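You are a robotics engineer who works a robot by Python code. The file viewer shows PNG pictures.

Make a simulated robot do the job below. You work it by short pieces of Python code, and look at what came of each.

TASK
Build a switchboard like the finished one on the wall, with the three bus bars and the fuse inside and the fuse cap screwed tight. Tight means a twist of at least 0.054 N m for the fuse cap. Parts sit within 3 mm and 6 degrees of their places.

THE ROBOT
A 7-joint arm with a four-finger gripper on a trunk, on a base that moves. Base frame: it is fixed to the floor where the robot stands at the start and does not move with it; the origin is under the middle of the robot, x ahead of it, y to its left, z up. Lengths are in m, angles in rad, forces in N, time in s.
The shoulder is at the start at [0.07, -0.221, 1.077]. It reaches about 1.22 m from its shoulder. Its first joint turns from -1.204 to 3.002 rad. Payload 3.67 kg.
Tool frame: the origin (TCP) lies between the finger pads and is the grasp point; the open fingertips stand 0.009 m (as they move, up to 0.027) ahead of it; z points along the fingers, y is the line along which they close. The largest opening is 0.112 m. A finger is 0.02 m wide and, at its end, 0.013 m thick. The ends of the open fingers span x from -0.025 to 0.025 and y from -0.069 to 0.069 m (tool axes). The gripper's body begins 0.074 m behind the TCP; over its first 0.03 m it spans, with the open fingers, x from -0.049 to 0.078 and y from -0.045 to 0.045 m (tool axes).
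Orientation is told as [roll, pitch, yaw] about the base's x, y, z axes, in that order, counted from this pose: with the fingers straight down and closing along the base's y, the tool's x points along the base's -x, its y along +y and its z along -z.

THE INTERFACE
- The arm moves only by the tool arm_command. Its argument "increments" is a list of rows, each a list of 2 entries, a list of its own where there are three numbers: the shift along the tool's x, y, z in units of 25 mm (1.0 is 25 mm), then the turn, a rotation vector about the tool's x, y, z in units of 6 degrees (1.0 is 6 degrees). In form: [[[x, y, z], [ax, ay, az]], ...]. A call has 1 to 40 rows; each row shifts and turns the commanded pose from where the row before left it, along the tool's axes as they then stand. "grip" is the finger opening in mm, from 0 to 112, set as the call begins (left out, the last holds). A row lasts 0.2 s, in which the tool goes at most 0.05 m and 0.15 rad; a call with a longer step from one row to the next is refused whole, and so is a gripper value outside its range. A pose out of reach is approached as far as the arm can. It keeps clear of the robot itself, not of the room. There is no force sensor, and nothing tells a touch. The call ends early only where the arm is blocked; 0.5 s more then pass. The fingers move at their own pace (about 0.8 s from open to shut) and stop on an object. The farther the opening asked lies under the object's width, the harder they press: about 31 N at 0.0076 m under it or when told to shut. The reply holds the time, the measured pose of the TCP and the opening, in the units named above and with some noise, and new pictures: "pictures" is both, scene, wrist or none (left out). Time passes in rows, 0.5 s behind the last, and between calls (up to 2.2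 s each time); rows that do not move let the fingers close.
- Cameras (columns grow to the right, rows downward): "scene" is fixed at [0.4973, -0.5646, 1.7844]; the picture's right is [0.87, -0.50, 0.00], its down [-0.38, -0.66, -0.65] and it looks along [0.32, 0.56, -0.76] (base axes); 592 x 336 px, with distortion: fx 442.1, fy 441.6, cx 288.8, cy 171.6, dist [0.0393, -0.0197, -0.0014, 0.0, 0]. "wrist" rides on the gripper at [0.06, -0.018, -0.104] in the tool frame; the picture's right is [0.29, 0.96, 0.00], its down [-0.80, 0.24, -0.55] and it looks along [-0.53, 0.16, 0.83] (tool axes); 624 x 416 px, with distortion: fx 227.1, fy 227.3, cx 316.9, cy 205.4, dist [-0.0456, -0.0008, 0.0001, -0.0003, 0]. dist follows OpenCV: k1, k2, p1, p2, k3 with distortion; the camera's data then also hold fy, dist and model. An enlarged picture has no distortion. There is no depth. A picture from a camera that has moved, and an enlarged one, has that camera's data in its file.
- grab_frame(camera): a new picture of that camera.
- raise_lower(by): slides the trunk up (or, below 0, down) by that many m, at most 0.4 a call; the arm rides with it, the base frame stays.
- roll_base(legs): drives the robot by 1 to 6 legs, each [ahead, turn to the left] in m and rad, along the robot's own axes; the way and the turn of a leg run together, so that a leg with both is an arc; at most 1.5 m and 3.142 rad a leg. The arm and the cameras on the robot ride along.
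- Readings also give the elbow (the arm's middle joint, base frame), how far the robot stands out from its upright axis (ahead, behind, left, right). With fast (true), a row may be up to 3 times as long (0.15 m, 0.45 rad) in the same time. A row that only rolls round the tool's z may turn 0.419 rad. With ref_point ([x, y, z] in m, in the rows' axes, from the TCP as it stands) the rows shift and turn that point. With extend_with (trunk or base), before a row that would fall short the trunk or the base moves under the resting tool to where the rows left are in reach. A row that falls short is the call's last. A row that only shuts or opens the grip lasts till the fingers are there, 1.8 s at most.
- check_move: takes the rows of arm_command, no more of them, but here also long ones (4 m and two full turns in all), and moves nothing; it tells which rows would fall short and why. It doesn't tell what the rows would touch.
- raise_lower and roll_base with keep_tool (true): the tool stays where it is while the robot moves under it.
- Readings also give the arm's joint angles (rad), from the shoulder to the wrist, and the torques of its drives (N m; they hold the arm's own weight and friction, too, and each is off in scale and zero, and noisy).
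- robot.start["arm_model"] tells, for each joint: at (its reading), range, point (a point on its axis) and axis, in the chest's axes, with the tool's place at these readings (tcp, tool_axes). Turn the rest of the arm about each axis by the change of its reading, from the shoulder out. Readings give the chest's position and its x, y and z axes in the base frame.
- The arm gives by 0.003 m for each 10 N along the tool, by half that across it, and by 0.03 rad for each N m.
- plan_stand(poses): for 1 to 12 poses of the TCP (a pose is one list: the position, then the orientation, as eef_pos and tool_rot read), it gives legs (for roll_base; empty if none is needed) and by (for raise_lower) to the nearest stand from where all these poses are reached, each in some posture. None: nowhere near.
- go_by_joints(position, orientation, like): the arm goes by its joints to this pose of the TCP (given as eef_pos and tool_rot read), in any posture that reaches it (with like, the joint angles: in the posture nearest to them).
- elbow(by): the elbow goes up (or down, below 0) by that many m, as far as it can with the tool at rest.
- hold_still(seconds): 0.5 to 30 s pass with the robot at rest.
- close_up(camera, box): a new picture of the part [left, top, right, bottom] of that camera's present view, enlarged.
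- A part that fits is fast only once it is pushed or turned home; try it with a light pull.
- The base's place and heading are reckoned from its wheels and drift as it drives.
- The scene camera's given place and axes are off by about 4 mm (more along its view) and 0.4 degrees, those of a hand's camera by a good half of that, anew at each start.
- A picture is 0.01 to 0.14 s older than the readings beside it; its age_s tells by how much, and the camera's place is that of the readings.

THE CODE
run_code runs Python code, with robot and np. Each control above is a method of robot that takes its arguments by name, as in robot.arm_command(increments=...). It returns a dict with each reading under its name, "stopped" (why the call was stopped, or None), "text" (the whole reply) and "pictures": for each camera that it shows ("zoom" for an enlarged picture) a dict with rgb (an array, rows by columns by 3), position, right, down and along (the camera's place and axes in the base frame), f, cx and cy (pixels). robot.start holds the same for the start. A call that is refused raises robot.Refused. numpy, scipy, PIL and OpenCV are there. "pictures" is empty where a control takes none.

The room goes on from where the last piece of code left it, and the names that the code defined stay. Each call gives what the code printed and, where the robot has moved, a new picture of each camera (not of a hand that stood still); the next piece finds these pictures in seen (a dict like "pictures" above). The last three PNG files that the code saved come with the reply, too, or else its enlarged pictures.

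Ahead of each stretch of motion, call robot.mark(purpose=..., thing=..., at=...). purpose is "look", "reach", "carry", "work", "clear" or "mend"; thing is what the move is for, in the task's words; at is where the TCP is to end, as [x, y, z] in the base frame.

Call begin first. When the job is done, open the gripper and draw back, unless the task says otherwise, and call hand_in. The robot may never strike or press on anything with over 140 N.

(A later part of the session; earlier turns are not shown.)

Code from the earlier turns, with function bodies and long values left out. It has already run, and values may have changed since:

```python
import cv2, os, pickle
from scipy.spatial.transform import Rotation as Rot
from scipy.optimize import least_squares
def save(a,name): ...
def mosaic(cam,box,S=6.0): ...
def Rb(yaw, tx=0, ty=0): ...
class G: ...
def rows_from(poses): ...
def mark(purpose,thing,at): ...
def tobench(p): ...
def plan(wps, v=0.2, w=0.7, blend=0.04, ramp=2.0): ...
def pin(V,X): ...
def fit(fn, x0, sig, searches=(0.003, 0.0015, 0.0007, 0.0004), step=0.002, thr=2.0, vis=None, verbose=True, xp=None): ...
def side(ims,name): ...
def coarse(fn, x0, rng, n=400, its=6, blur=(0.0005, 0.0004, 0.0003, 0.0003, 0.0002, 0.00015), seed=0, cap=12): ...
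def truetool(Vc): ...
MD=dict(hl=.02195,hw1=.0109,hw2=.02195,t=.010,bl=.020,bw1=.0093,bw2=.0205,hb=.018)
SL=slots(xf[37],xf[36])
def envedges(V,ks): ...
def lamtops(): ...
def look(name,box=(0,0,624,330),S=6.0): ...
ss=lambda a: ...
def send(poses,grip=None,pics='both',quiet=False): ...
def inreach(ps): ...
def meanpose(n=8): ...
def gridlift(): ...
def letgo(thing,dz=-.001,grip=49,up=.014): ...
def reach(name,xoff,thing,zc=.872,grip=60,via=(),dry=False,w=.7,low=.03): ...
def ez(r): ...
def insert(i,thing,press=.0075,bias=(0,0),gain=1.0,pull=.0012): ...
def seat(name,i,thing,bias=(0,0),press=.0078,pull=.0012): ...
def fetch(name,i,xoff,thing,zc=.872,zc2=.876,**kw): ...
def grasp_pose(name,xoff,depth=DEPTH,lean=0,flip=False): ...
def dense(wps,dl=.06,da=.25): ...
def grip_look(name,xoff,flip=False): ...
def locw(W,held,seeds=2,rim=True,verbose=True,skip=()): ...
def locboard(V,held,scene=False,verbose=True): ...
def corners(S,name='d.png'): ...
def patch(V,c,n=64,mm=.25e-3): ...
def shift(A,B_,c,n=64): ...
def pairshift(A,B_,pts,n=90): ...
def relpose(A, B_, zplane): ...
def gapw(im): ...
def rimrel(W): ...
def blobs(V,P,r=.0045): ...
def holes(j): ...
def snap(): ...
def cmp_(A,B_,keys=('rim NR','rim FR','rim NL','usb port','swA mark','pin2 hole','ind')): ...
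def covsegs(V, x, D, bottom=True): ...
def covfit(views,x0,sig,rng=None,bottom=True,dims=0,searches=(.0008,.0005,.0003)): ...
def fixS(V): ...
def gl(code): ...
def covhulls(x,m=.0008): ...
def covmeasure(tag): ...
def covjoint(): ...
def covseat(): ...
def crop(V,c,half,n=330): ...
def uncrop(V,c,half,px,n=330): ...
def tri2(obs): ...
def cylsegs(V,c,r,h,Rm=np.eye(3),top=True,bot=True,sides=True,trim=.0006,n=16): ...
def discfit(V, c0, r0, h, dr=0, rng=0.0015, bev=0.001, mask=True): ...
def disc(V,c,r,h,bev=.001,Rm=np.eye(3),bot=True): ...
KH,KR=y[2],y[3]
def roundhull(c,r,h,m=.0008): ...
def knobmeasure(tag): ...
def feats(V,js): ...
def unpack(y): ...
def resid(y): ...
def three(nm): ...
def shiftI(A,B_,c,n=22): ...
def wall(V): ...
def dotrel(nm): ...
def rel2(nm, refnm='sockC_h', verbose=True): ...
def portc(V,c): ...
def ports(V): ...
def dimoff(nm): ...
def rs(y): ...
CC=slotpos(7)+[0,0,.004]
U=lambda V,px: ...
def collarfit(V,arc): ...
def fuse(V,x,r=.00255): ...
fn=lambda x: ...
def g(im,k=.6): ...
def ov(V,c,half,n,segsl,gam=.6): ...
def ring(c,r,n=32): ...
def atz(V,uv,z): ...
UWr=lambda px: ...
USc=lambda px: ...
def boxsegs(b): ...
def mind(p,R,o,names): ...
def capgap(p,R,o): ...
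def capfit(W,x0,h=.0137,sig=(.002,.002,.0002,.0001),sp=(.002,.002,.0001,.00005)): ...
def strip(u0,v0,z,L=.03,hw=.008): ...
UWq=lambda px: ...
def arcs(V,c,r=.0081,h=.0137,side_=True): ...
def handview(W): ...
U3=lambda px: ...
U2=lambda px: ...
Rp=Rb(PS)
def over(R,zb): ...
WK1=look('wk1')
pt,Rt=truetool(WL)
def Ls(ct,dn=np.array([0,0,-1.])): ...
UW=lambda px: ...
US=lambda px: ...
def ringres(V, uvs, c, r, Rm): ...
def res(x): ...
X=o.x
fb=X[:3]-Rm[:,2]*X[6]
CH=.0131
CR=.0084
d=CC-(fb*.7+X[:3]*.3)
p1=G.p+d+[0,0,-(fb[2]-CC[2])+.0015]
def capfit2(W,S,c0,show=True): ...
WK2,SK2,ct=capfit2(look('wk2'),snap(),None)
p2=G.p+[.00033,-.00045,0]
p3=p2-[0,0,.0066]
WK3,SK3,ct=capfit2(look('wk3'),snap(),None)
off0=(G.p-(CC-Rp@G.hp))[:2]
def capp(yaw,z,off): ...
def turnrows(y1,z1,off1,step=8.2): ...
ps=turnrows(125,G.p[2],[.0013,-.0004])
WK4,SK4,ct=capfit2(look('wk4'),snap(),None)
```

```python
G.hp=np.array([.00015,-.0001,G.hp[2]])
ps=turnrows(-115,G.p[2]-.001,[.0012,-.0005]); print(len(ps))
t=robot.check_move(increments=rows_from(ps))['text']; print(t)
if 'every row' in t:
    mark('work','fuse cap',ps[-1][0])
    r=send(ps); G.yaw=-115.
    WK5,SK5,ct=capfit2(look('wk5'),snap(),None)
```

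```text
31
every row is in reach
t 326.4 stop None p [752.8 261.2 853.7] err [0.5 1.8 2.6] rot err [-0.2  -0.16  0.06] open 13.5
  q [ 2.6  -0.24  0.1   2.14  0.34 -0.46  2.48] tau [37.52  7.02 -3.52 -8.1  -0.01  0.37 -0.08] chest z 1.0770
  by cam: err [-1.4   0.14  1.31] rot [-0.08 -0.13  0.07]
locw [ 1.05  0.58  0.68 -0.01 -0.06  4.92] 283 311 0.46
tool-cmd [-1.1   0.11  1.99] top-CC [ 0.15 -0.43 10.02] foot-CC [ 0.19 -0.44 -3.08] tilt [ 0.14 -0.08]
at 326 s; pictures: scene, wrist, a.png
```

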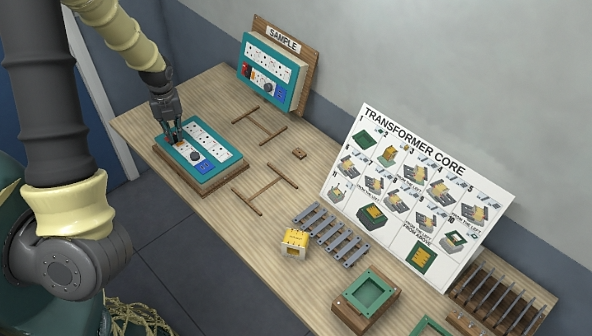

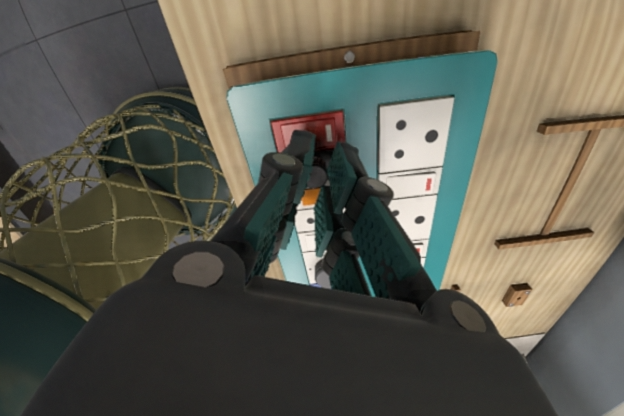

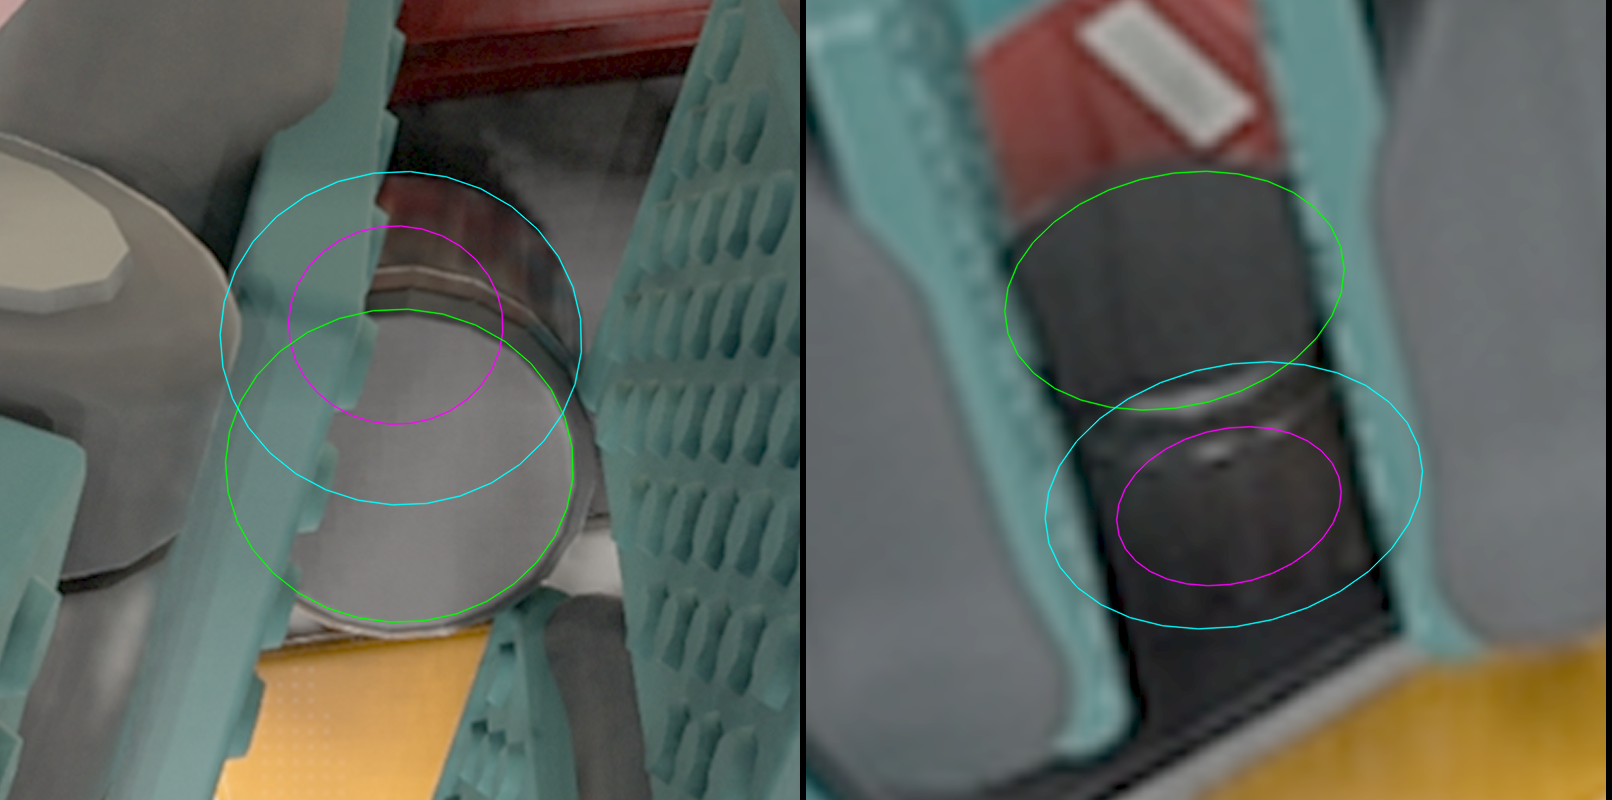

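```python
print(SL)
c8=CC+[0,0,.006]
side([g(crop(SK3,c8,.016,530),.5),g(crop(SK5,c8,.016,530),.5),g(crop(SK2,c8,.016,530),.5)],'a.png')
SS=fixS(tobench(mosaic('scene',[234,28,300,116]))); print(SS['rgb'].shape); save(cv2.resize(g(SS['rgb'],.8).astype(np.uint8),None,fx=2,fy=2,interpolation=cv2.INTER_CUBIC),'b.png')
```

```text
[(np.float64(0.03285240094592844), np.float64(0.07852686597954235), 2), (np.float64(0.03285240094592844), np.float64(0.04487249484545277), 1), (np.float64(0.03285240094592844), np.float64(0.011218123711363187), 2), (np.float64(0.03285240094592844), np.float64(-0.022436247422726395), 1), (np.float64(0.03285240094592844), np.float64(-0.05609061855681598), 2), (np.float64(0.03285240094592844), np.float64(-0.08974498969090555), 1), (np.float64(-0.03285240094592844), np.float64(0.08974498969090555), 1), (np.float64(-0.03285240094592844), np.float64(0.06730874226817915), 1), (np.float64(-0.03285240094592844), np.float64(0.04487249484545277), 1), (np.float64(-0.03285240094592844), np.float64(0.02243624742272638), 1), (np.float64(-0.03285240094592844), np.float64(-6.938893903907228e-18), 1), (np.float64(-0.03285240094592844), np.float64(-0.03365437113408959), 2), (np.float64(-0.03285240094592844), np.float64(-0.07852686597954237), 2)]
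(526, 593, 3)
at 326 s; pictures: a.png, b.png
```

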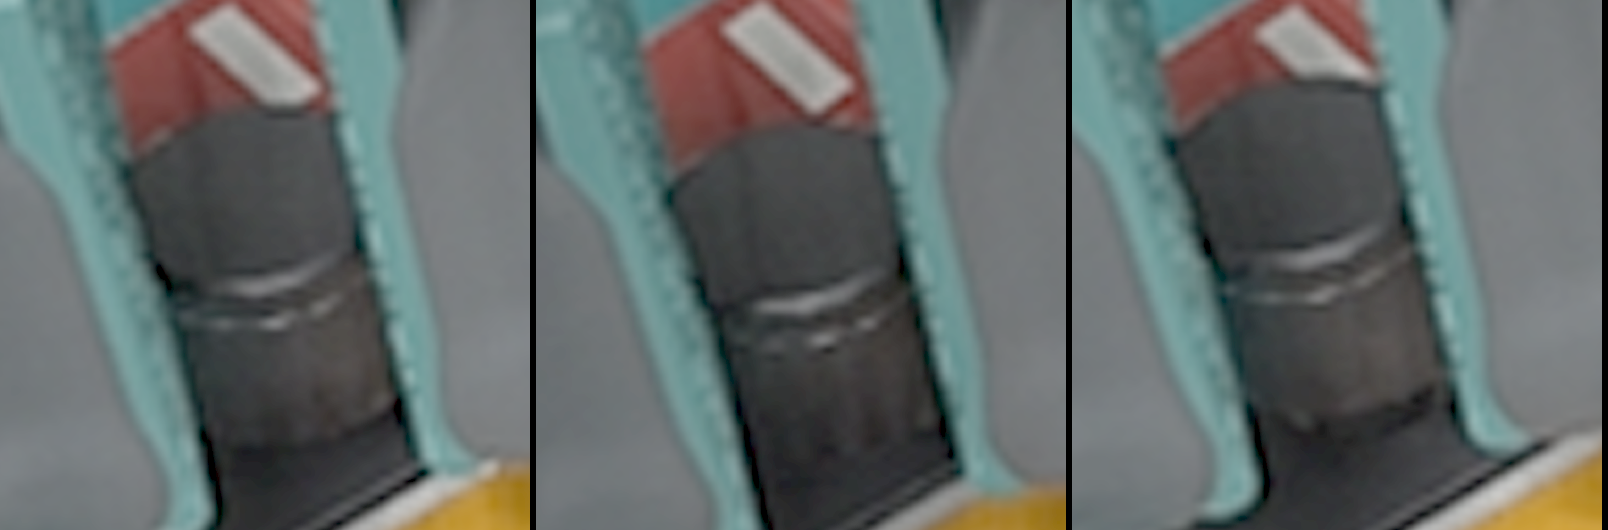

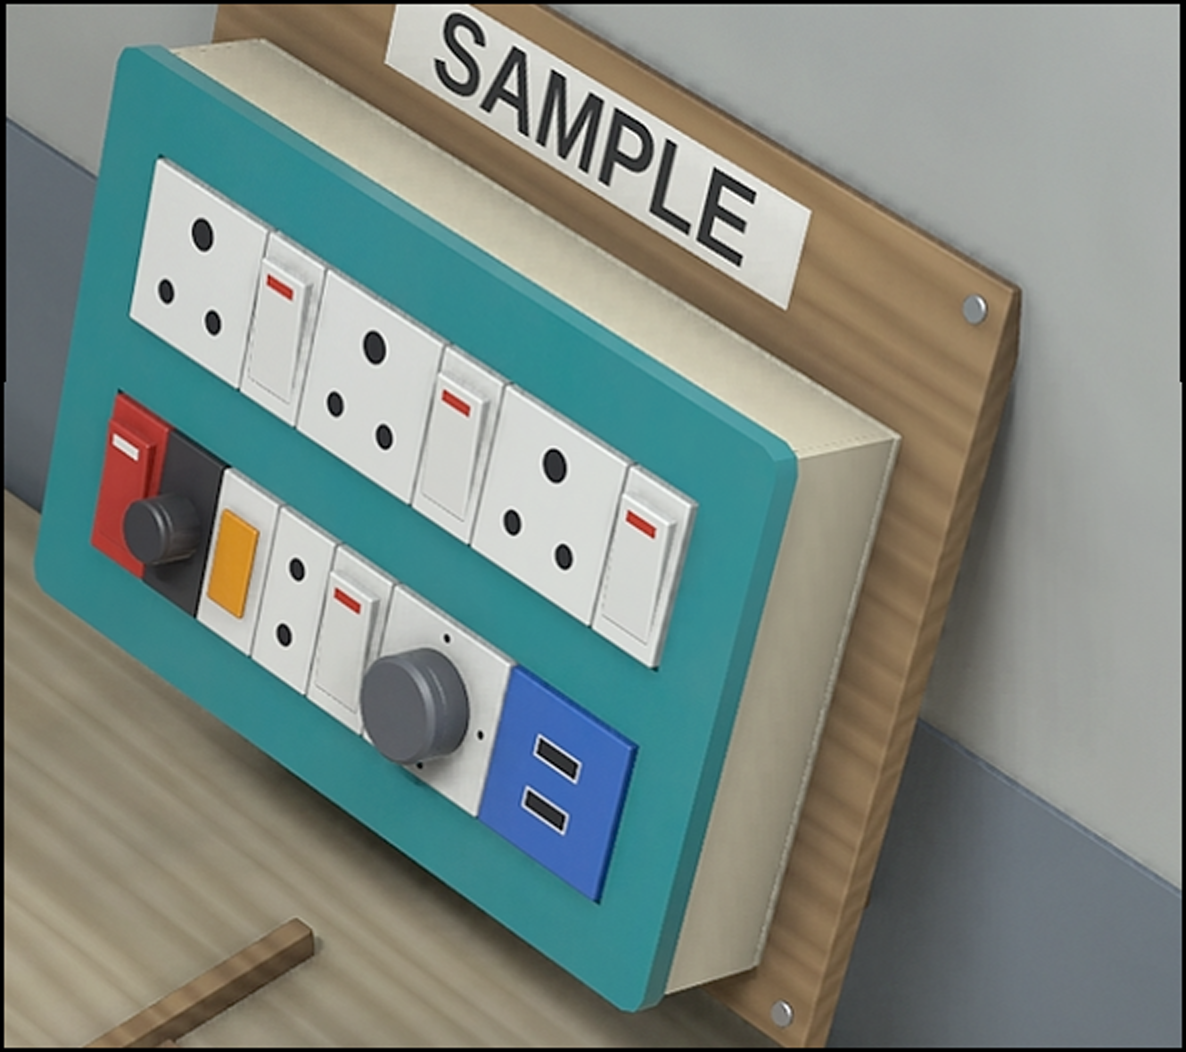

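```python
hl=MD['hl']; u1=SL[0][0]; vv=SL[6][1]+MD['hw1']; print(MD)
P3=np.array([[u1+hl,vv,0],[u1-hl,vv,0],[u1+hl,-vv,0],[u1-hl,-vv,0],[-u1-hl,vv,0],[-u1+hl,-vv,0],[-u1-hl,-vv,0]])
p2=(np.array([[161,158],[130,317],[692,506],[654,667],[92,543],[633,747],[597,902]])+.5)/2-.5
R_=np.array([[0,0,-1],[0,1,0],[1,0,0.]])
def pose(x): return Rot.from_rotvec(x[3:]).as_matrix()@R_,x[:3]
o=least_squares(lambda x:np.r_[(pin(SS,P3@pose(x)[0].T+pose(x)[1])[0]-p2).ravel(),x[3:]*100],[1.08,.19,.95,0,0,0]); xs=o.x; print(xs,np.round(o.fun,1))
def segs_s(x):
    Rm,t=pose(x); out=[]
    for j in range(13):
        hw=MD['hw%d'%SL[j][2]]; c=np.array([SL[j][0],SL[j][1],0]); Q=np.array([[hl,hw,0],[hl,-hw,0],[-hl,-hw,0],[-hl,hw,0]])+c
        out+=[[Q[1],Q[2]],[Q[2],Q[3]],[Q[3],Q[0]]] if j in(0,6) else [[Q[1],Q[2]],[Q[2],Q[3]]]
    return np.array(out)@Rm.T+t
xs=fit(lambda x:[(SS,segs_s(x))],xs,[.003]*3+[.01]*3,searches=(.0007,.0005)); Rm,t=pose(xs); print(xs)
SZ=fixS(tobench(mosaic('scene',[236,70,256,92])))
hs={}
for nm_,j,r_,h0,hh in(('cap',7,.0084,.0135,.013),('knob',11,KR,.0146,KH)):
    f=lambda x:[(SS,disc(SS,t+Rm@[SL[j][0]+x[1],SL[j][1]+x[2],x[0]],x[3],hh,Rm=Rm))]
    x=coarse(f,[h0,0,0,r_],[.0015,1e-5,1e-5,1e-5],seed=0,n=300); x=fit(f,x,[.002,.0001,.0001,.0003],searches=(.0007,.0005),step=.001); print(nm_,x*1000); hs[nm_]=f(x)[0][1]
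cs=t+Rm@[SL[7][0],SL[7][1],.007]
side([ov(SS,cs,.03,800,[(hs['cap'],(255,0,255)),(segs_s(xs),(0,255,0))],.6),g(crop(SS,cs,.03,800),.5)],'a.png')
```

```text
{'hl': 0.02212, 'hw1': 0.0109, 'hw2': 0.0221, 't': 0.0098, 'bl': 0.0202, 'bw1': 0.0092, 'bw2': 0.0204, 'hb': 0.0182}
[ 1.0593  0.1893  0.9445  0.0081  0.2285 -0.0068] [-7.4 -0.1 -0.4 -1.  -5.2  2.7 -1.3  2.6  6.6 -3.1  2.2  0.3  6.1 -1.8  0.8 22.8 -0.7]
  n [318] med px [0.4]
[ 1.0599  0.1899  0.9441  0.0046  0.2341 -0.0038]
  n [53] med px [0.3]
cap [17.469   0.0193  0.0141  8.5101]
  n [95] med px [0.48]
knob [17.6168  0.061   0.0505 14.0428]
at 326 s; pictures: a.png
```

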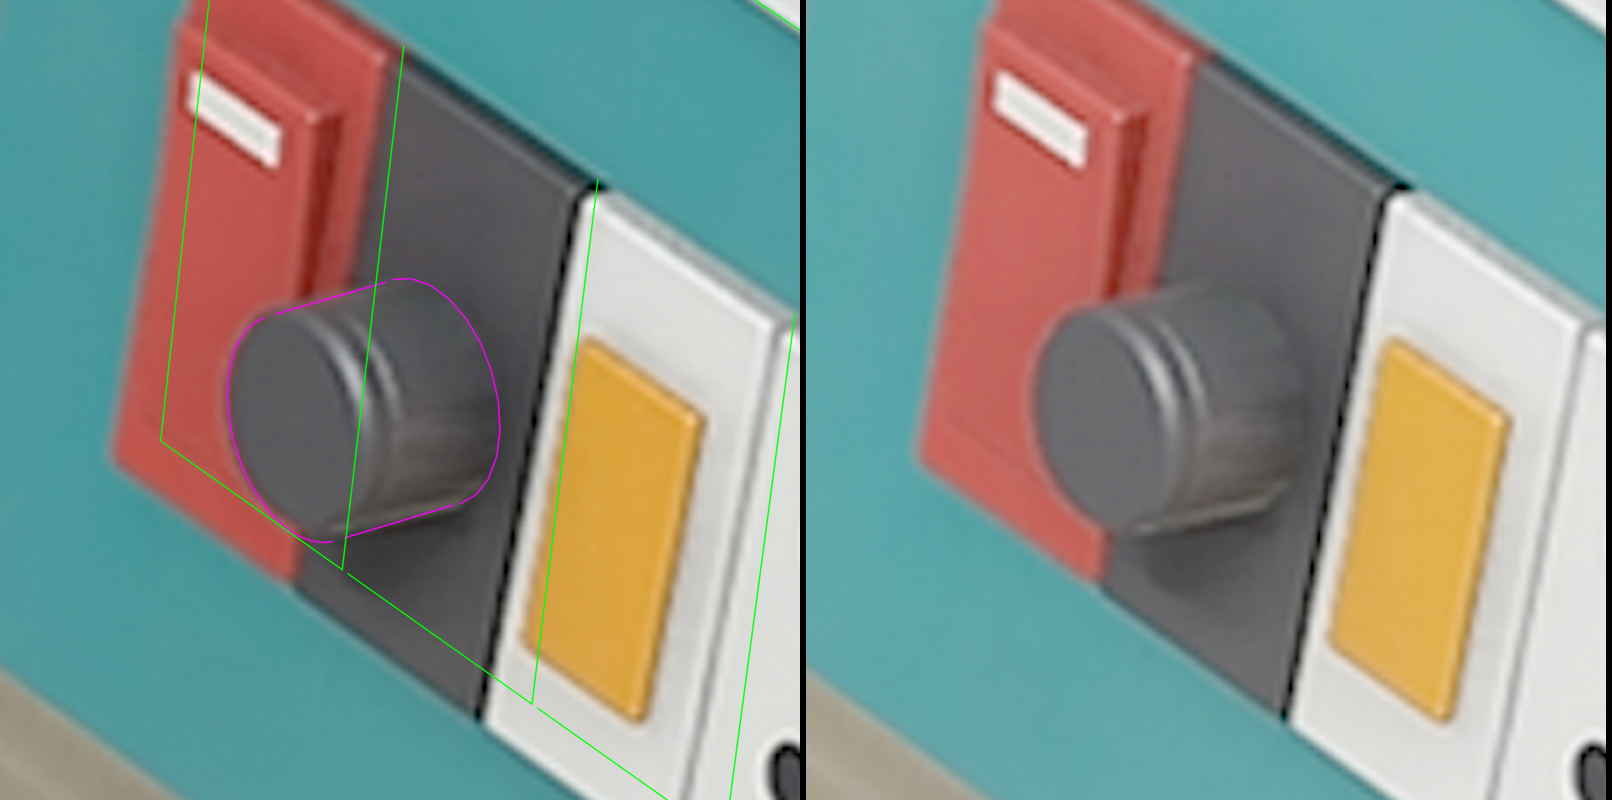

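```python
o=least_squares(lambda x:(pin(SS,P3@pose(x)[0].T+pose(x)[1])[0]-p2).ravel(),[1.06,.19,.945,0,.3,0]); xs=o.x; print(xs,np.round(o.fun,1))
xs=fit(lambda x:[(SS,segs_s(x))],xs,[.003]*3+[.01]*3,searches=(.0007,.0005)); Rm,t=pose(xs); print(xs)
for nm_,j,r_,h0,hh in(('cap',7,.0084,.0135,.013),('knob',11,KR,.0146,KH)):
    f=lambda x:[(SS,disc(SS,t+Rm@[SL[j][0]+x[1],SL[j][1]+x[2],x[0]],x[3],hh,Rm=Rm))]
    x=coarse(f,[h0,0,0,r_],[.0015,1e-5,1e-5,1e-5],seed=0,n=300); x=fit(f,x,[.002,.0001,.0001,.0003],searches=(.0007,.0005),step=.001); print(nm_,x*1000); hs[nm_]=f(x)[0][1]
cs=t+Rm@[SL[7][0],SL[7][1],.007]
side([ov(SS,cs,.03,800,[(hs['cap'],(255,0,255)),(segs_s(xs),(0,255,0))],.6)],'a.png')
```

```text
[ 1.0603  0.1907  0.943   0.0018  0.3149 -0.0069] [-0.9 -0.1  0.8  0.1  0.6 -0.5 -0.5  1.1  0.2  0.1  0.4 -0.3 -0.6 -0.4]
  n [502] med px [0.35]
[ 1.0605  0.1913  0.9425  0.0017  0.3219 -0.0058]
  n [51] med px [0.3]
cap [14.6913  0.0015  0.0006  8.4443]
  n [95] med px [0.25]
knob [14.4804 -0.0198 -0.0159 13.9336]
at 326 s; pictures: a.png
```

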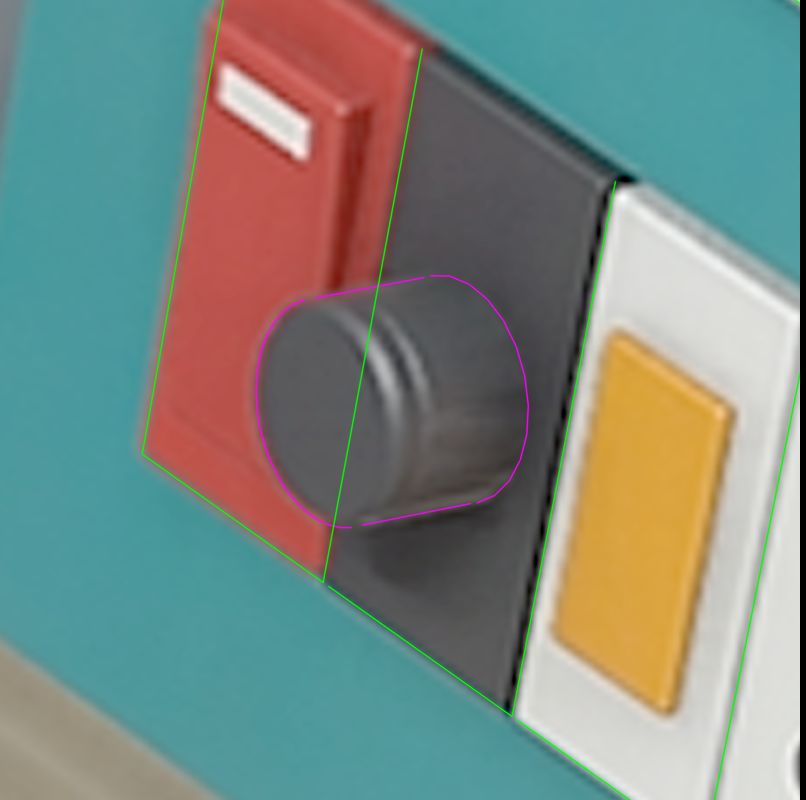

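```python
def topview(W,c=None,half=.011,n=550):
    H=handview(W); c=G.hp if c is None else c; gx=np.linspace(-half,half,n); Y,Xx=np.meshgrid(gx,gx)
    P=np.c_[(c[0]-Xx).ravel(),(c[1]+Y).ravel(),np.full(n*n,c[2])]; uv=pin(H,P)[0].astype(np.float32).reshape(n,n,2)
    return cv2.remap(W['rgb'].astype(np.uint8),uv[...,0],uv[...,1],cv2.INTER_CUBIC)
ims=[g(topview(W),.5) for W in(WK1,WK3,WK4,WK5)]
ims=[np.clip((i-i[150:400,250:450].mean())*2.2+128,0,255) for i in ims]
save(np.vstack([np.hstack(ims[:2]),np.hstack(ims[2:])]),'a.png')
for y1 in(-142,-160,-180):
    print(y1,robot.check_move(increments=rows_from(turnrows(y1,G.p[2],[.0011,-.0001])))['text'][:200])
print(G.r["joints allow a turn about the tool's z of"])
```

```text
-142 every row is in reach
-160 would fall short: row 6, 7 (row 6: the arm would meet the robot's body; short by 0.0 m and 0.122 rad; another posture of the arm reaches the last pose; with extend_with the robot looks for a place fro
-180 would fall short: row 5, 6, 7, 8, 9 (row 5: the arm would meet the robot's body; short by 0.0 m and 0.087 rad; another posture of the arm reaches the last pose; with extend_with the robot looks for a 
[0.0, -6.283]
at 326 s; pictures: scene, wrist, a.png
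```

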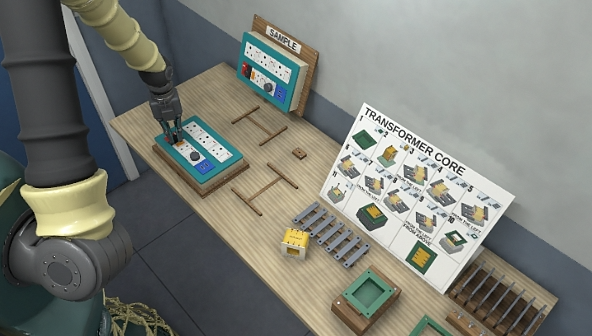

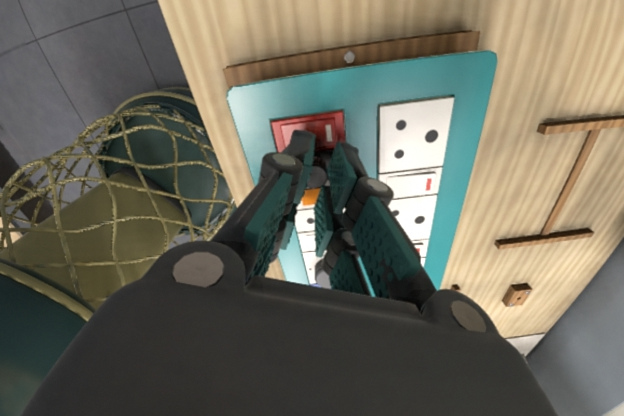

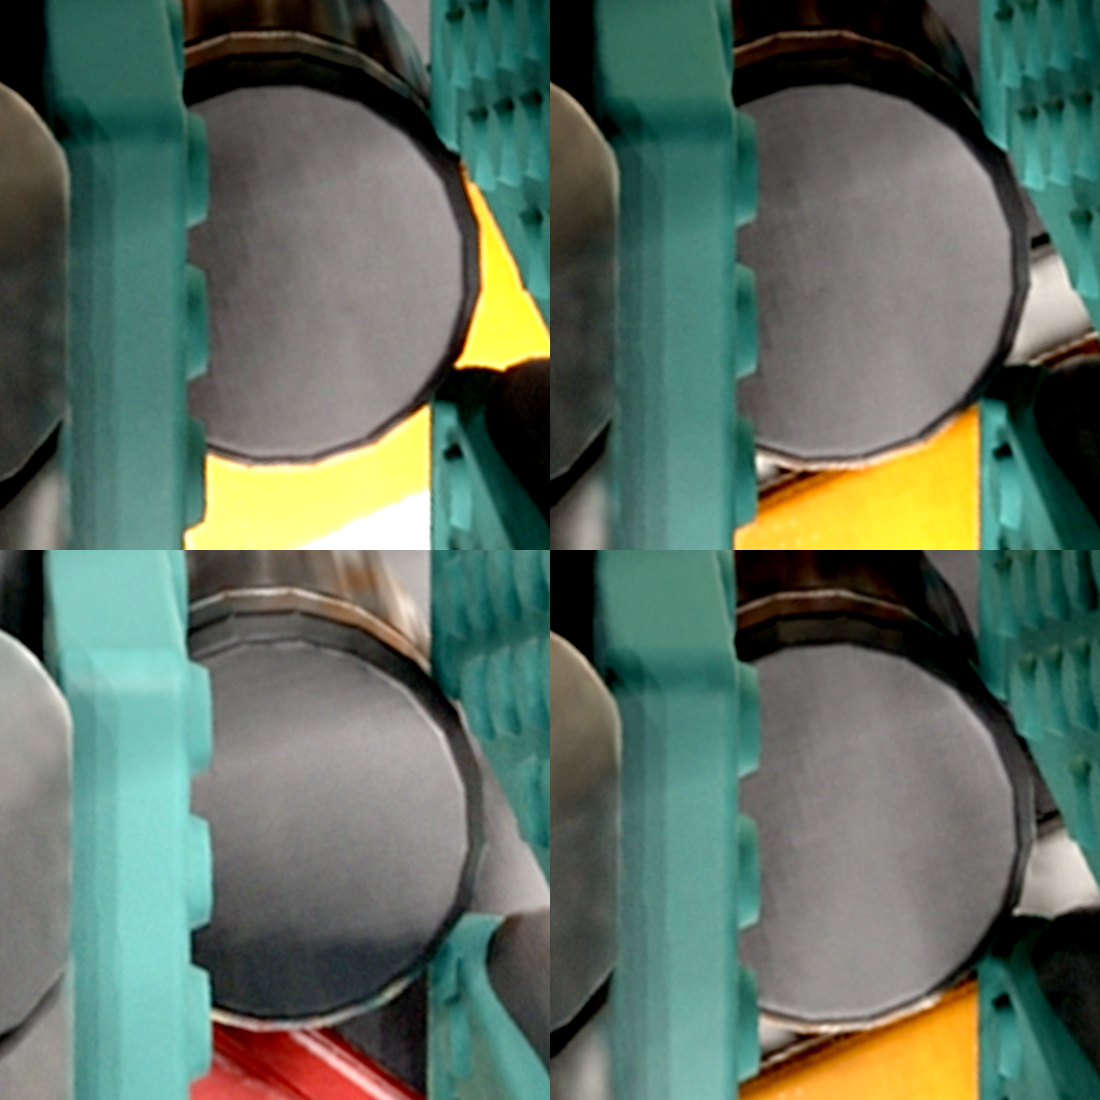

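```python
def rollrows(y1,step=15):
    y0=G.yaw; n=int(np.ceil(abs(y1-y0)/step))+2; k=np.arange(n); sp=np.minimum(1,np.minimum((k+1)/3,(n-k)/3)); t=np.cumsum(sp)/sp.sum()
    return [(G.p.copy(),Rb(y0+(y1-y0)*s)) for s in t]
ps=[(G.p.copy(),G.R)]+rollrows(90); inreach(ps); print(np.round(rows_from(ps)[3],3))
mark('reach','fuse cap',G.p)
r=send(ps,grip=21); G.yaw=90.
WK6,SK6,ct=capfit2(look('wk6'),snap(),None,show=False)
cT=CC+[0,0,.0106]
L=[(ring(cT,.0075),(0,255,0)),(ring(cT-[0,0,CH],CR),(0,255,255))]
side([ov(WK6,cT-[0,0,.006],.02,800,L,.55),ov(SK6,cT-[0,0,.006],.02,800,L,.55)],'a.png')
pt,Rt=truetool(WK6); print('cap top in hand',Rt.T@(cT-pt)*1000)
```

```text
[[ 0.    0.    0.  ]
 [ 0.    0.   -2.44]]
t 330.5 stop None p [752.7 260.5 852. ] err [0.4 1.1 0.9] rot err [ 0.   -0.29  0.01] open 20.8
  q [ 2.4   0.38  0.54  2.14 -1.05 -0.74  0.11] tau [43.17 -5.4  10.08 -7.87  0.33  0.09 -0.01] chest z 1.0774
  by cam: err [-0.08  1.2   0.52] rot [-0.11 -0.34  0.09]
locw [-0.41 -0.21 -0.3   1.88 -0.77  1.36] 379 480 0.63
tool-cmd [-1.29  0.42  0.24] top-CC [ 0.2  -0.41  8.27] foot-CC [ 0.29 -0.41 -4.83] tilt [ 0.39 -0.  ]
cap top in hand [-0.26    0.0883 22.3228]
at 331 s; pictures: scene, wrist, a.png
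```

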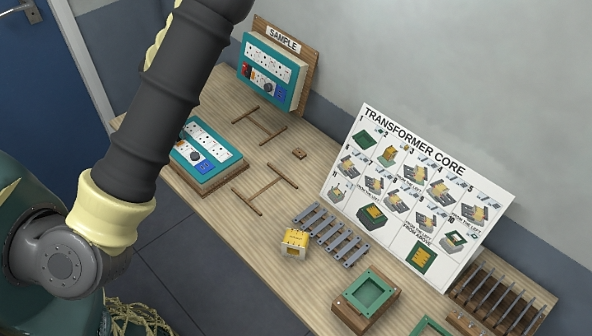

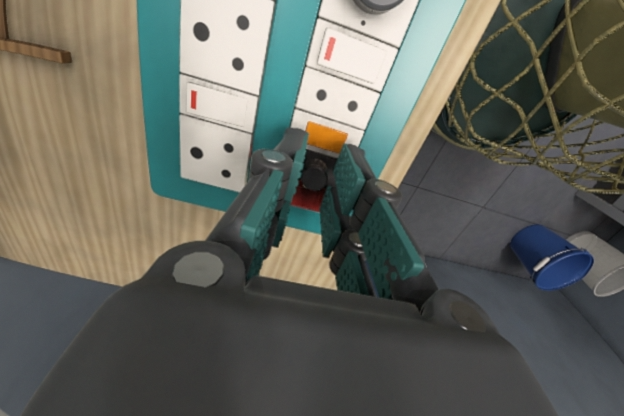

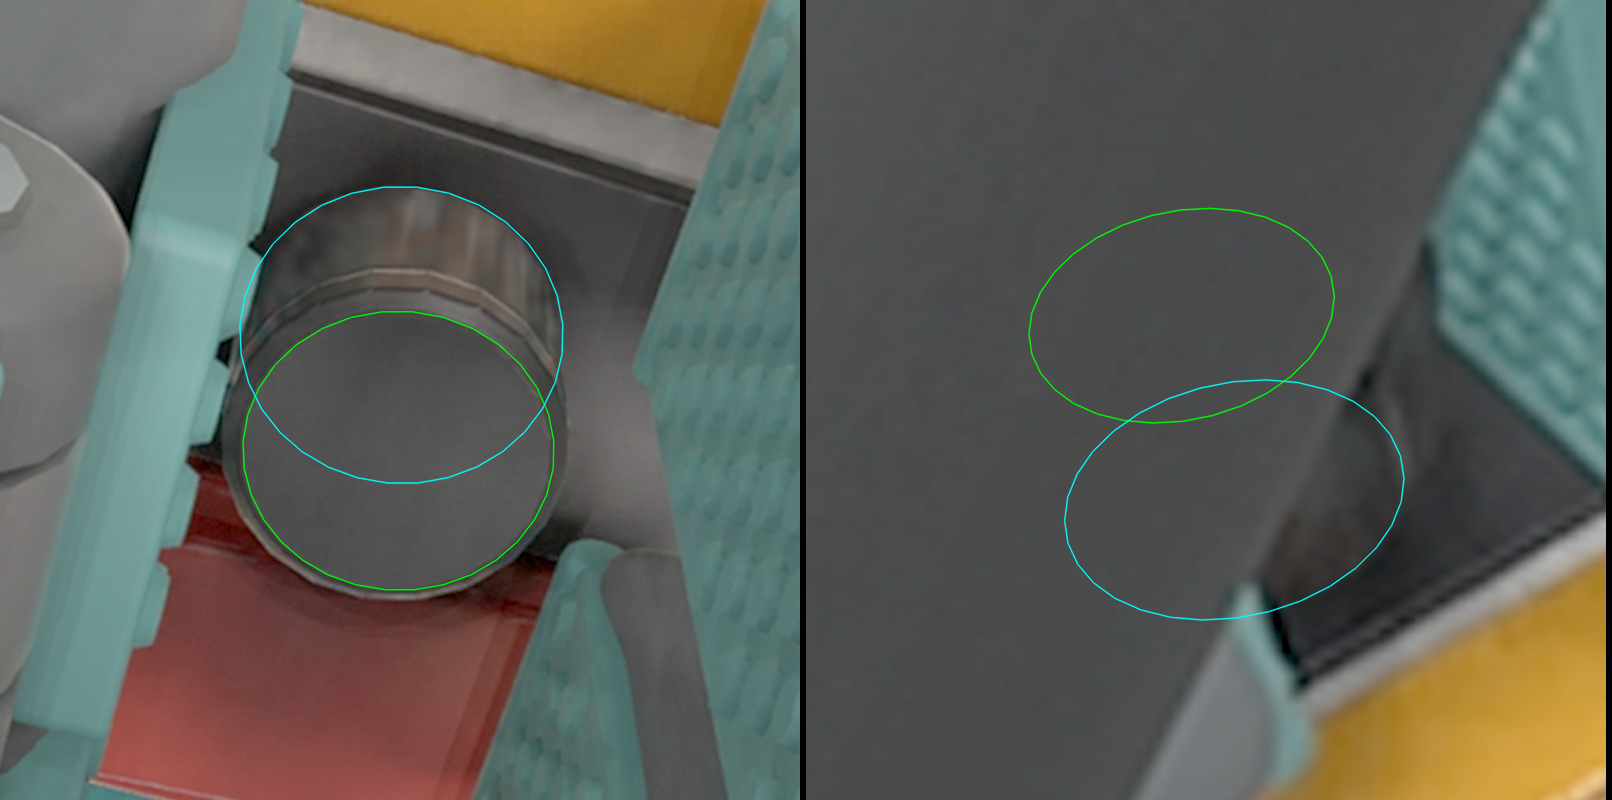

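```python
G.hp=np.array([0,0,.0223])
mark('reach','fuse cap',G.p)
r=send([(G.p.copy(),G.R)],grip=10,pics='wrist')
WK7=look('wk7',(260,120,380,240))
ps=turnrows(-45,G.p[2]-.0012,[.0012,-.0005]); inreach(ps)
mark('work','fuse cap',ps[-1][0])
r=send(ps); G.yaw=-45.
WK8,SK8,ct=capfit2(look('wk8'),snap(),None,show=False)
def tv(W,**k):
    i=g(topview(W,**k),.5); n=i.shape[0]; return np.clip((i-i[n*3//11:n*8//11,n*5//11:n*9//11].mean())*2.2+128,0,255)
side([tv(W) for W in(WK6,WK7,WK8)],'a.png')
```

```text
t 331.1 stop None p [753.  260.5 851.9] err [0.7 1.1 0.8] rot err [ 0.   -0.29  0.01] open 13.0
  q [ 2.4   0.37  0.54  2.14 -1.05 -0.74  0.11] tau [42.   -5.44  9.29 -7.07  0.21 -0.07 -0.02] chest z 1.0774
  by cam: err [0.23 1.16 0.35] rot [-0.1  -0.34  0.07]
t 335.1 stop None p [751.9 261.  851. ] err [-0.4  1.5  1.1] rot err [-0.08 -0.16 -0.38] open 13.0
  q [ 2.56 -0.04  0.22  2.14 -0.21 -0.44  1.75] tau [37.36  3.1   1.65 -8.24  0.3   0.02  0.  ] chest z 1.0775
  by cam: err [-1.48  1.46  1.12] rot [-0.15  0.01 -0.19]
locw [ 1.96 -0.68 -1.07 -1.66  1.8  -1.56] 174 196 0.34
tool-cmd [-0.36  0.13  0.04] top-CC [ 0.79 -0.46  9.23] foot-CC [ 0.76 -0.52 -3.87] tilt [-0.12 -0.24]
at 335 s; pictures: scene, wrist, a.png
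```

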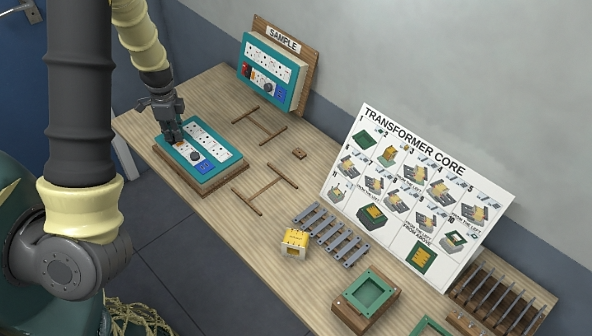

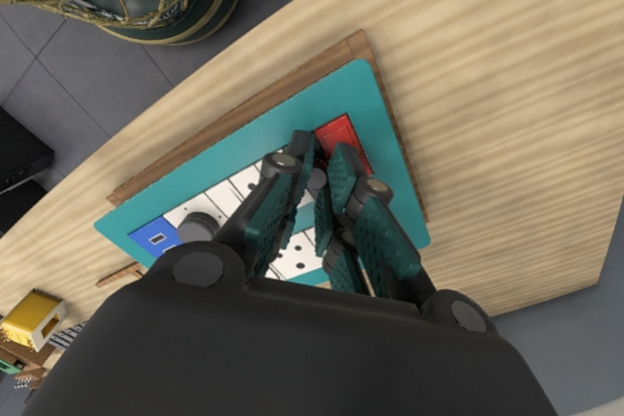

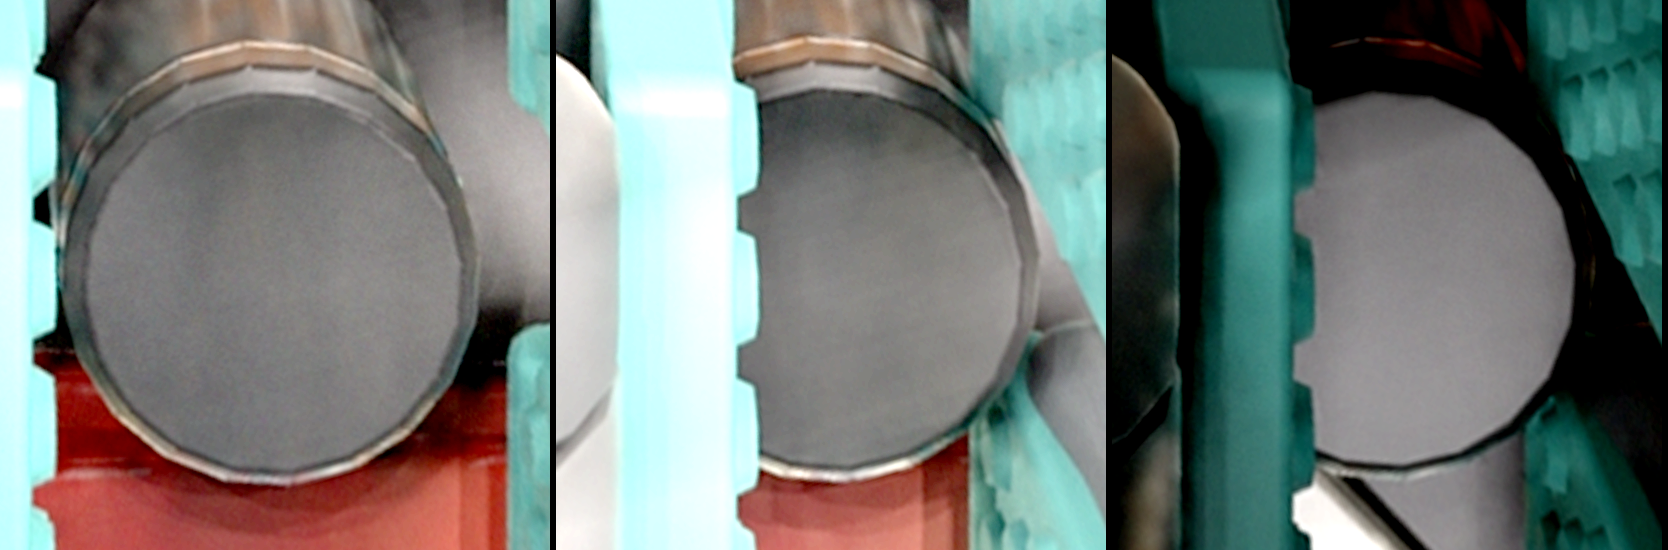

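```python
from scipy.ndimage import map_coordinates, gaussian_filter, gaussian_filter1d
def phase(W,a0=-15,a1=175,show=False,zc=None):
    n=880; half=.011; c=G.hp if zc is None else np.r_[G.hp[:2],zc]; im=gaussian_filter(g(topview(W,c=c,half=half,n=n),.5).mean(2),1.5); k=(n-1)/2/half/1000
    A=np.radians(np.arange(a0,a1,1.)); cen=np.array([n/2,n/2.]); r0=7.45; out=None
    for it,wd in enumerate((.55,.3,.22)):
        rr=np.arange(r0-wd,r0+wd,.01); I=map_coordinates(im,[cen[1]-np.cos(A)[:,None]*rr*k,cen[0]+np.sin(A)[:,None]*rr*k],order=1)
        D=-np.gradient(gaussian_filter1d(I,3,axis=1,mode='nearest'),axis=1); re=rr[D.argmax(1)]
        tri=lambda x:x[0]*np.sin(A)+x[1]*np.cos(A)+x[2]*np.cos(np.pi/20)/np.cos((A-x[3])%(np.pi/10)-np.pi/20)
        best=min((least_squares(lambda x:tri(x)-re,[0,0,r0,ph],loss='cauchy',f_scale=.025) for ph in np.radians(np.arange(0,18,3))),key=lambda o:o.cost); x=best.x
        cen=cen+[x[0]*k,-x[1]*k]; r0=x[2]-.04
    return round(float(np.degrees(x[3])%18),1),np.round((cen-n/2)/k,2),round(float(x[2]),2),round(float(np.mean(np.abs(best.fun)<.03)),2)
for nm_,W,zc in(('1',WK1,.0246),('3',WK3,.0246),('4',WK4,.0239),('5',WK5,.0239),('6',WK6,.0223),('7',WK7,.0223),('8',WK8,.0223)): print(nm_,phase(W,zc=zc))
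cT=CC+[0,0,.0100]
L=[(ring(cT,.0075),(0,255,0)),(ring(cT-[0,0,CH],CR),(0,255,255))]
side([ov(WK8,cT-[0,0,.006],.02,800,L,.45),ov(SK8,cT-[0,0,.006],.02,800,L,.5)],'a.png')
```

```text
1 (7.7, array([-0.02, -0.34]), 7.5, 0.93)
3 (7.3, array([-0.05, -0.4 ]), 7.51, 0.84)
4 (5.7, array([ 0.06, -0.4 ]), 7.47, 0.8)
5 (5.5, array([-0.04, -0.27]), 7.5, 0.77)
6 (11.9, array([0.01, 0.32]), 7.47, 0.66)
7 (13.6, array([0.17, 0.16]), 7.47, 0.54)
8 (13.7, array([0.03, 0.15]), 7.54, 0.74)
at 335 s; pictures: a.png
```

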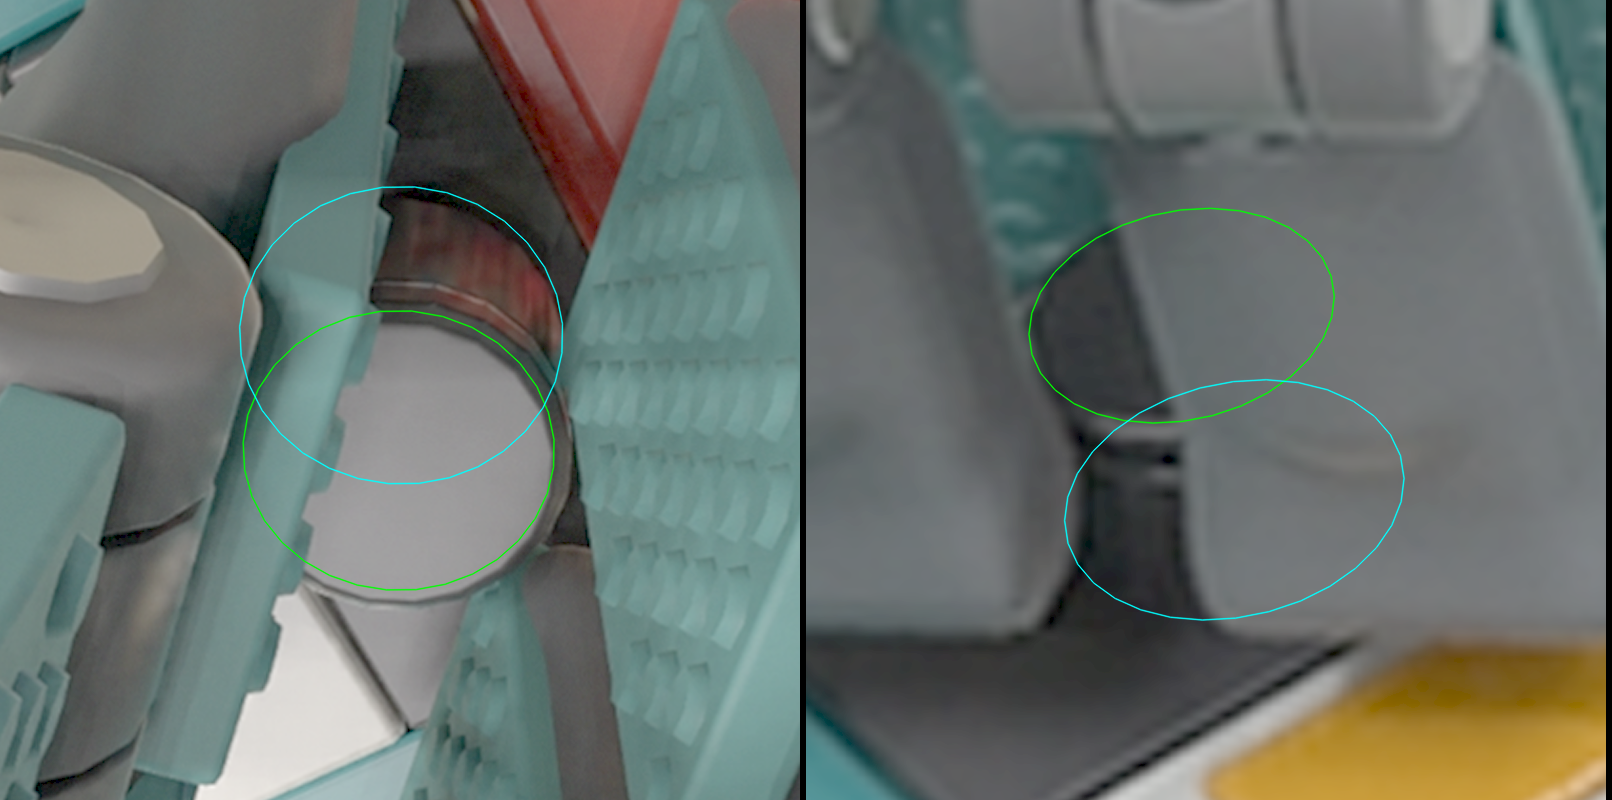

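```python
ps=turnrows(-126,G.p[2]-.0009,[.0011,-.0003]); inreach(ps)
mark('work','fuse cap',ps[-1][0])
r=send(ps); G.yaw=-126.
WK9,SK9,ct=capfit2(look('wk9'),snap(),None,show=False); print(phase(WK9))
cT=CC+[0,0,.0096]
L=[(ring(cT,.0075),(0,255,0)),(ring(cT-[0,0,CH],CR),(0,255,255))]
side([ov(WK9,cT-[0,0,.006],.02,800,L,.45),ov(SK9,cT-[0,0,.006],.02,800,L,.5)],'a.png')
```

```text
t 337.7 stop None p [752.2 261.  850.7] err [0.  1.2 1.7] rot err [ 0.02 -0.16 -0.29] open 13.0
  q [ 2.59 -0.24  0.1   2.14  0.34 -0.45  2.67] tau [36.9   7.1  -4.75 -7.9  -0.05  0.27 -0.1 ] chest z 1.0779
  by cam: err [-0.77  1.17  2.01] rot [ 0.09 -0.11 -0.25]
locw [ 0.39 -0.4  -0.74  0.11  1.5   3.94] 305 385 0.4
tool-cmd [-1.18  0.16  1.28] top-CC [-0.08 -0.1   9.56] foot-CC [-0.07 -0.08 -3.54] tilt [0.02 0.1 ]
(13.3, array([0.07, 0.18]), 7.56, 0.63)
at 338 s; pictures: scene, wrist, a.png
```

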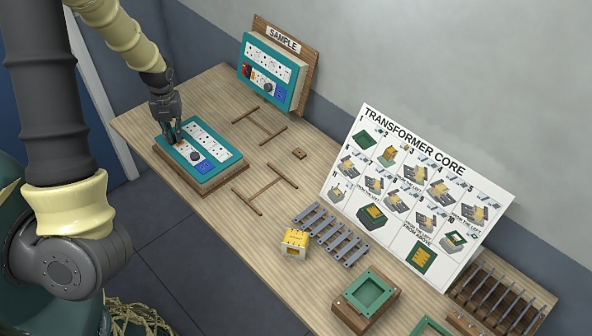

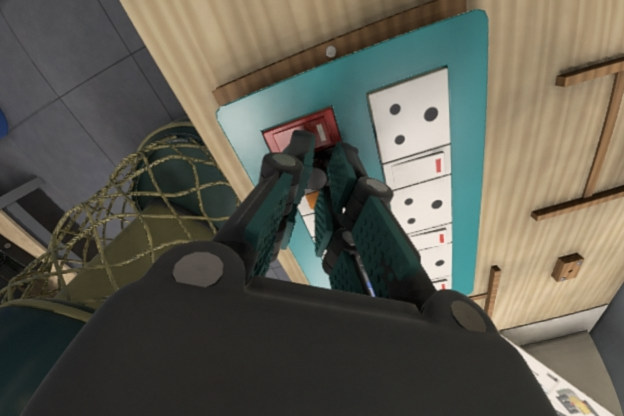

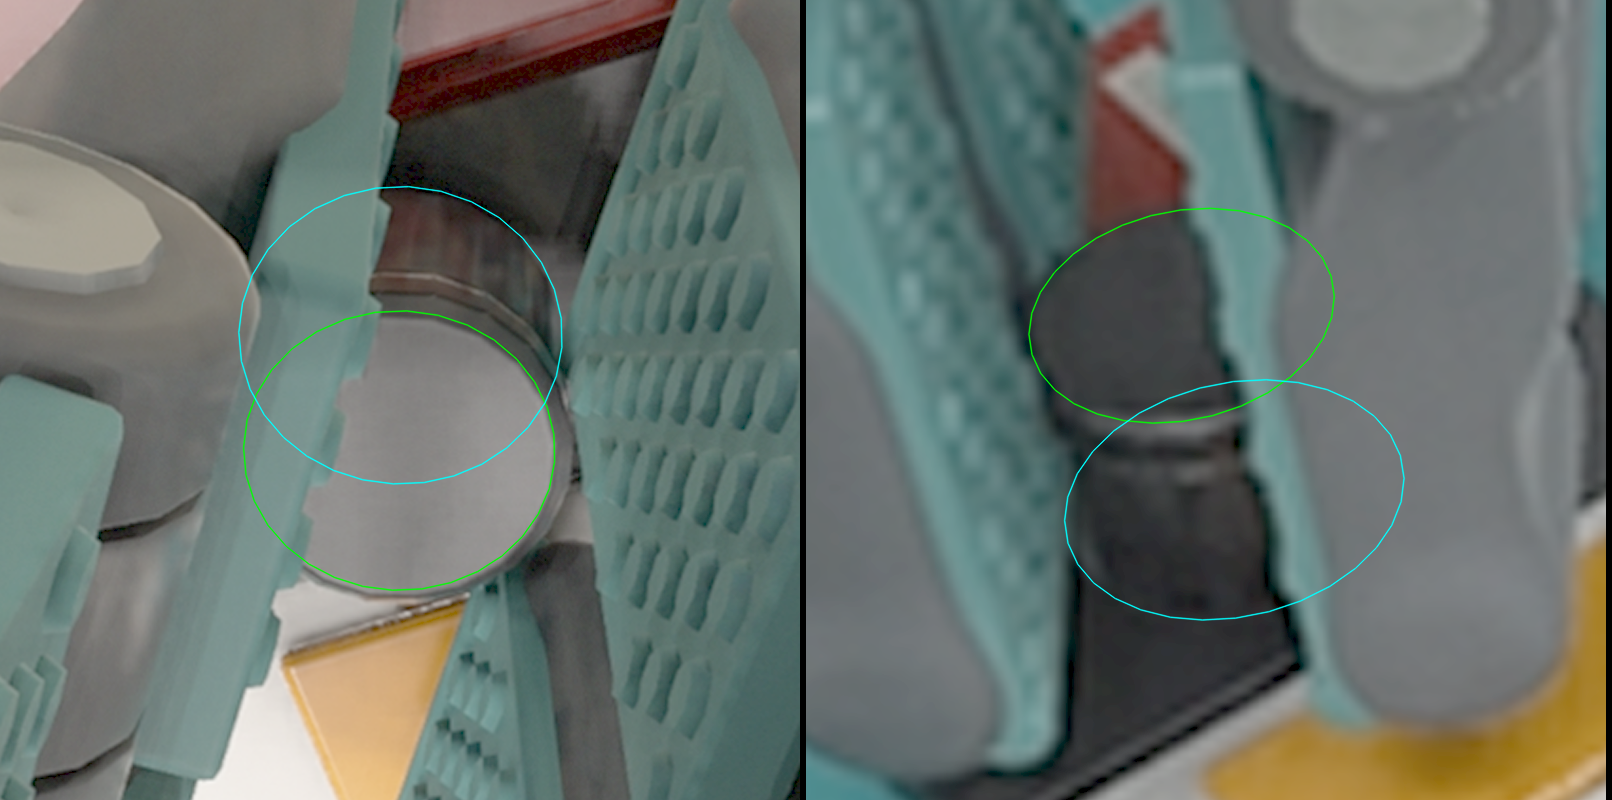

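```python
gp=G.p.copy(); pn=np.r_[CC[:2]+[.0012,-.0006],G.p[2]+.0009]
G.p=pn; ps=[(pn,G.R)]+rollrows(100); G.p=gp; inreach(ps)
mark('reach','fuse cap',pn)
r=send(ps,grip=21,pics='wrist'); G.yaw=100.
WK10,SK10,ct=capfit2(look('wk10'),snap(),None,show=False); print(phase(WK10))
cT=CC+[0,0,.0096]
L=[(ring(cT,.0075),(0,255,0)),(ring(cT-[0,0,CH],CR),(0,255,255))]
side([ov(WK10,cT-[0,0,.006],.02,800,L,.45),ov(SK10,cT-[0,0,.006],.03,800,L,.5)],'a.png')
pt,Rt=truetool(WK10); print('cap top in hand',Rt.T@(cT-pt)*1000)
```

```text
t 342.1 stop None p [752.7 260.  850.9] err [0.4 0.5 1. ] rot err [ 0.24 -0.36  0.09] open 20.4
  q [ 2.36  0.43  0.59  2.14 -1.12 -0.79 -0.02] tau [41.99 -6.73 10.54 -6.25  0.3   0.07 -0.02] chest z 1.0775
  by cam: err [-0.08 -0.19 -0.24] rot [ 0.1  -0.37  0.15]
locw [ 0.13  0.61 -0.31  2.22 -1.73  2.71] 348 479 0.79
tool-cmd [-0.74 -0.14 -0.53] top-CC [ 0.64 -0.66  8.65] foot-CC [ 0.75 -0.61 -4.45] tilt [0.47 0.22]
(6.6, array([ 0.71, -0.31]), 7.1, 0.28)
cap top in hand [-0.7632  0.508  21.3465]
at 342 s; pictures: scene, wrist, a.png
```

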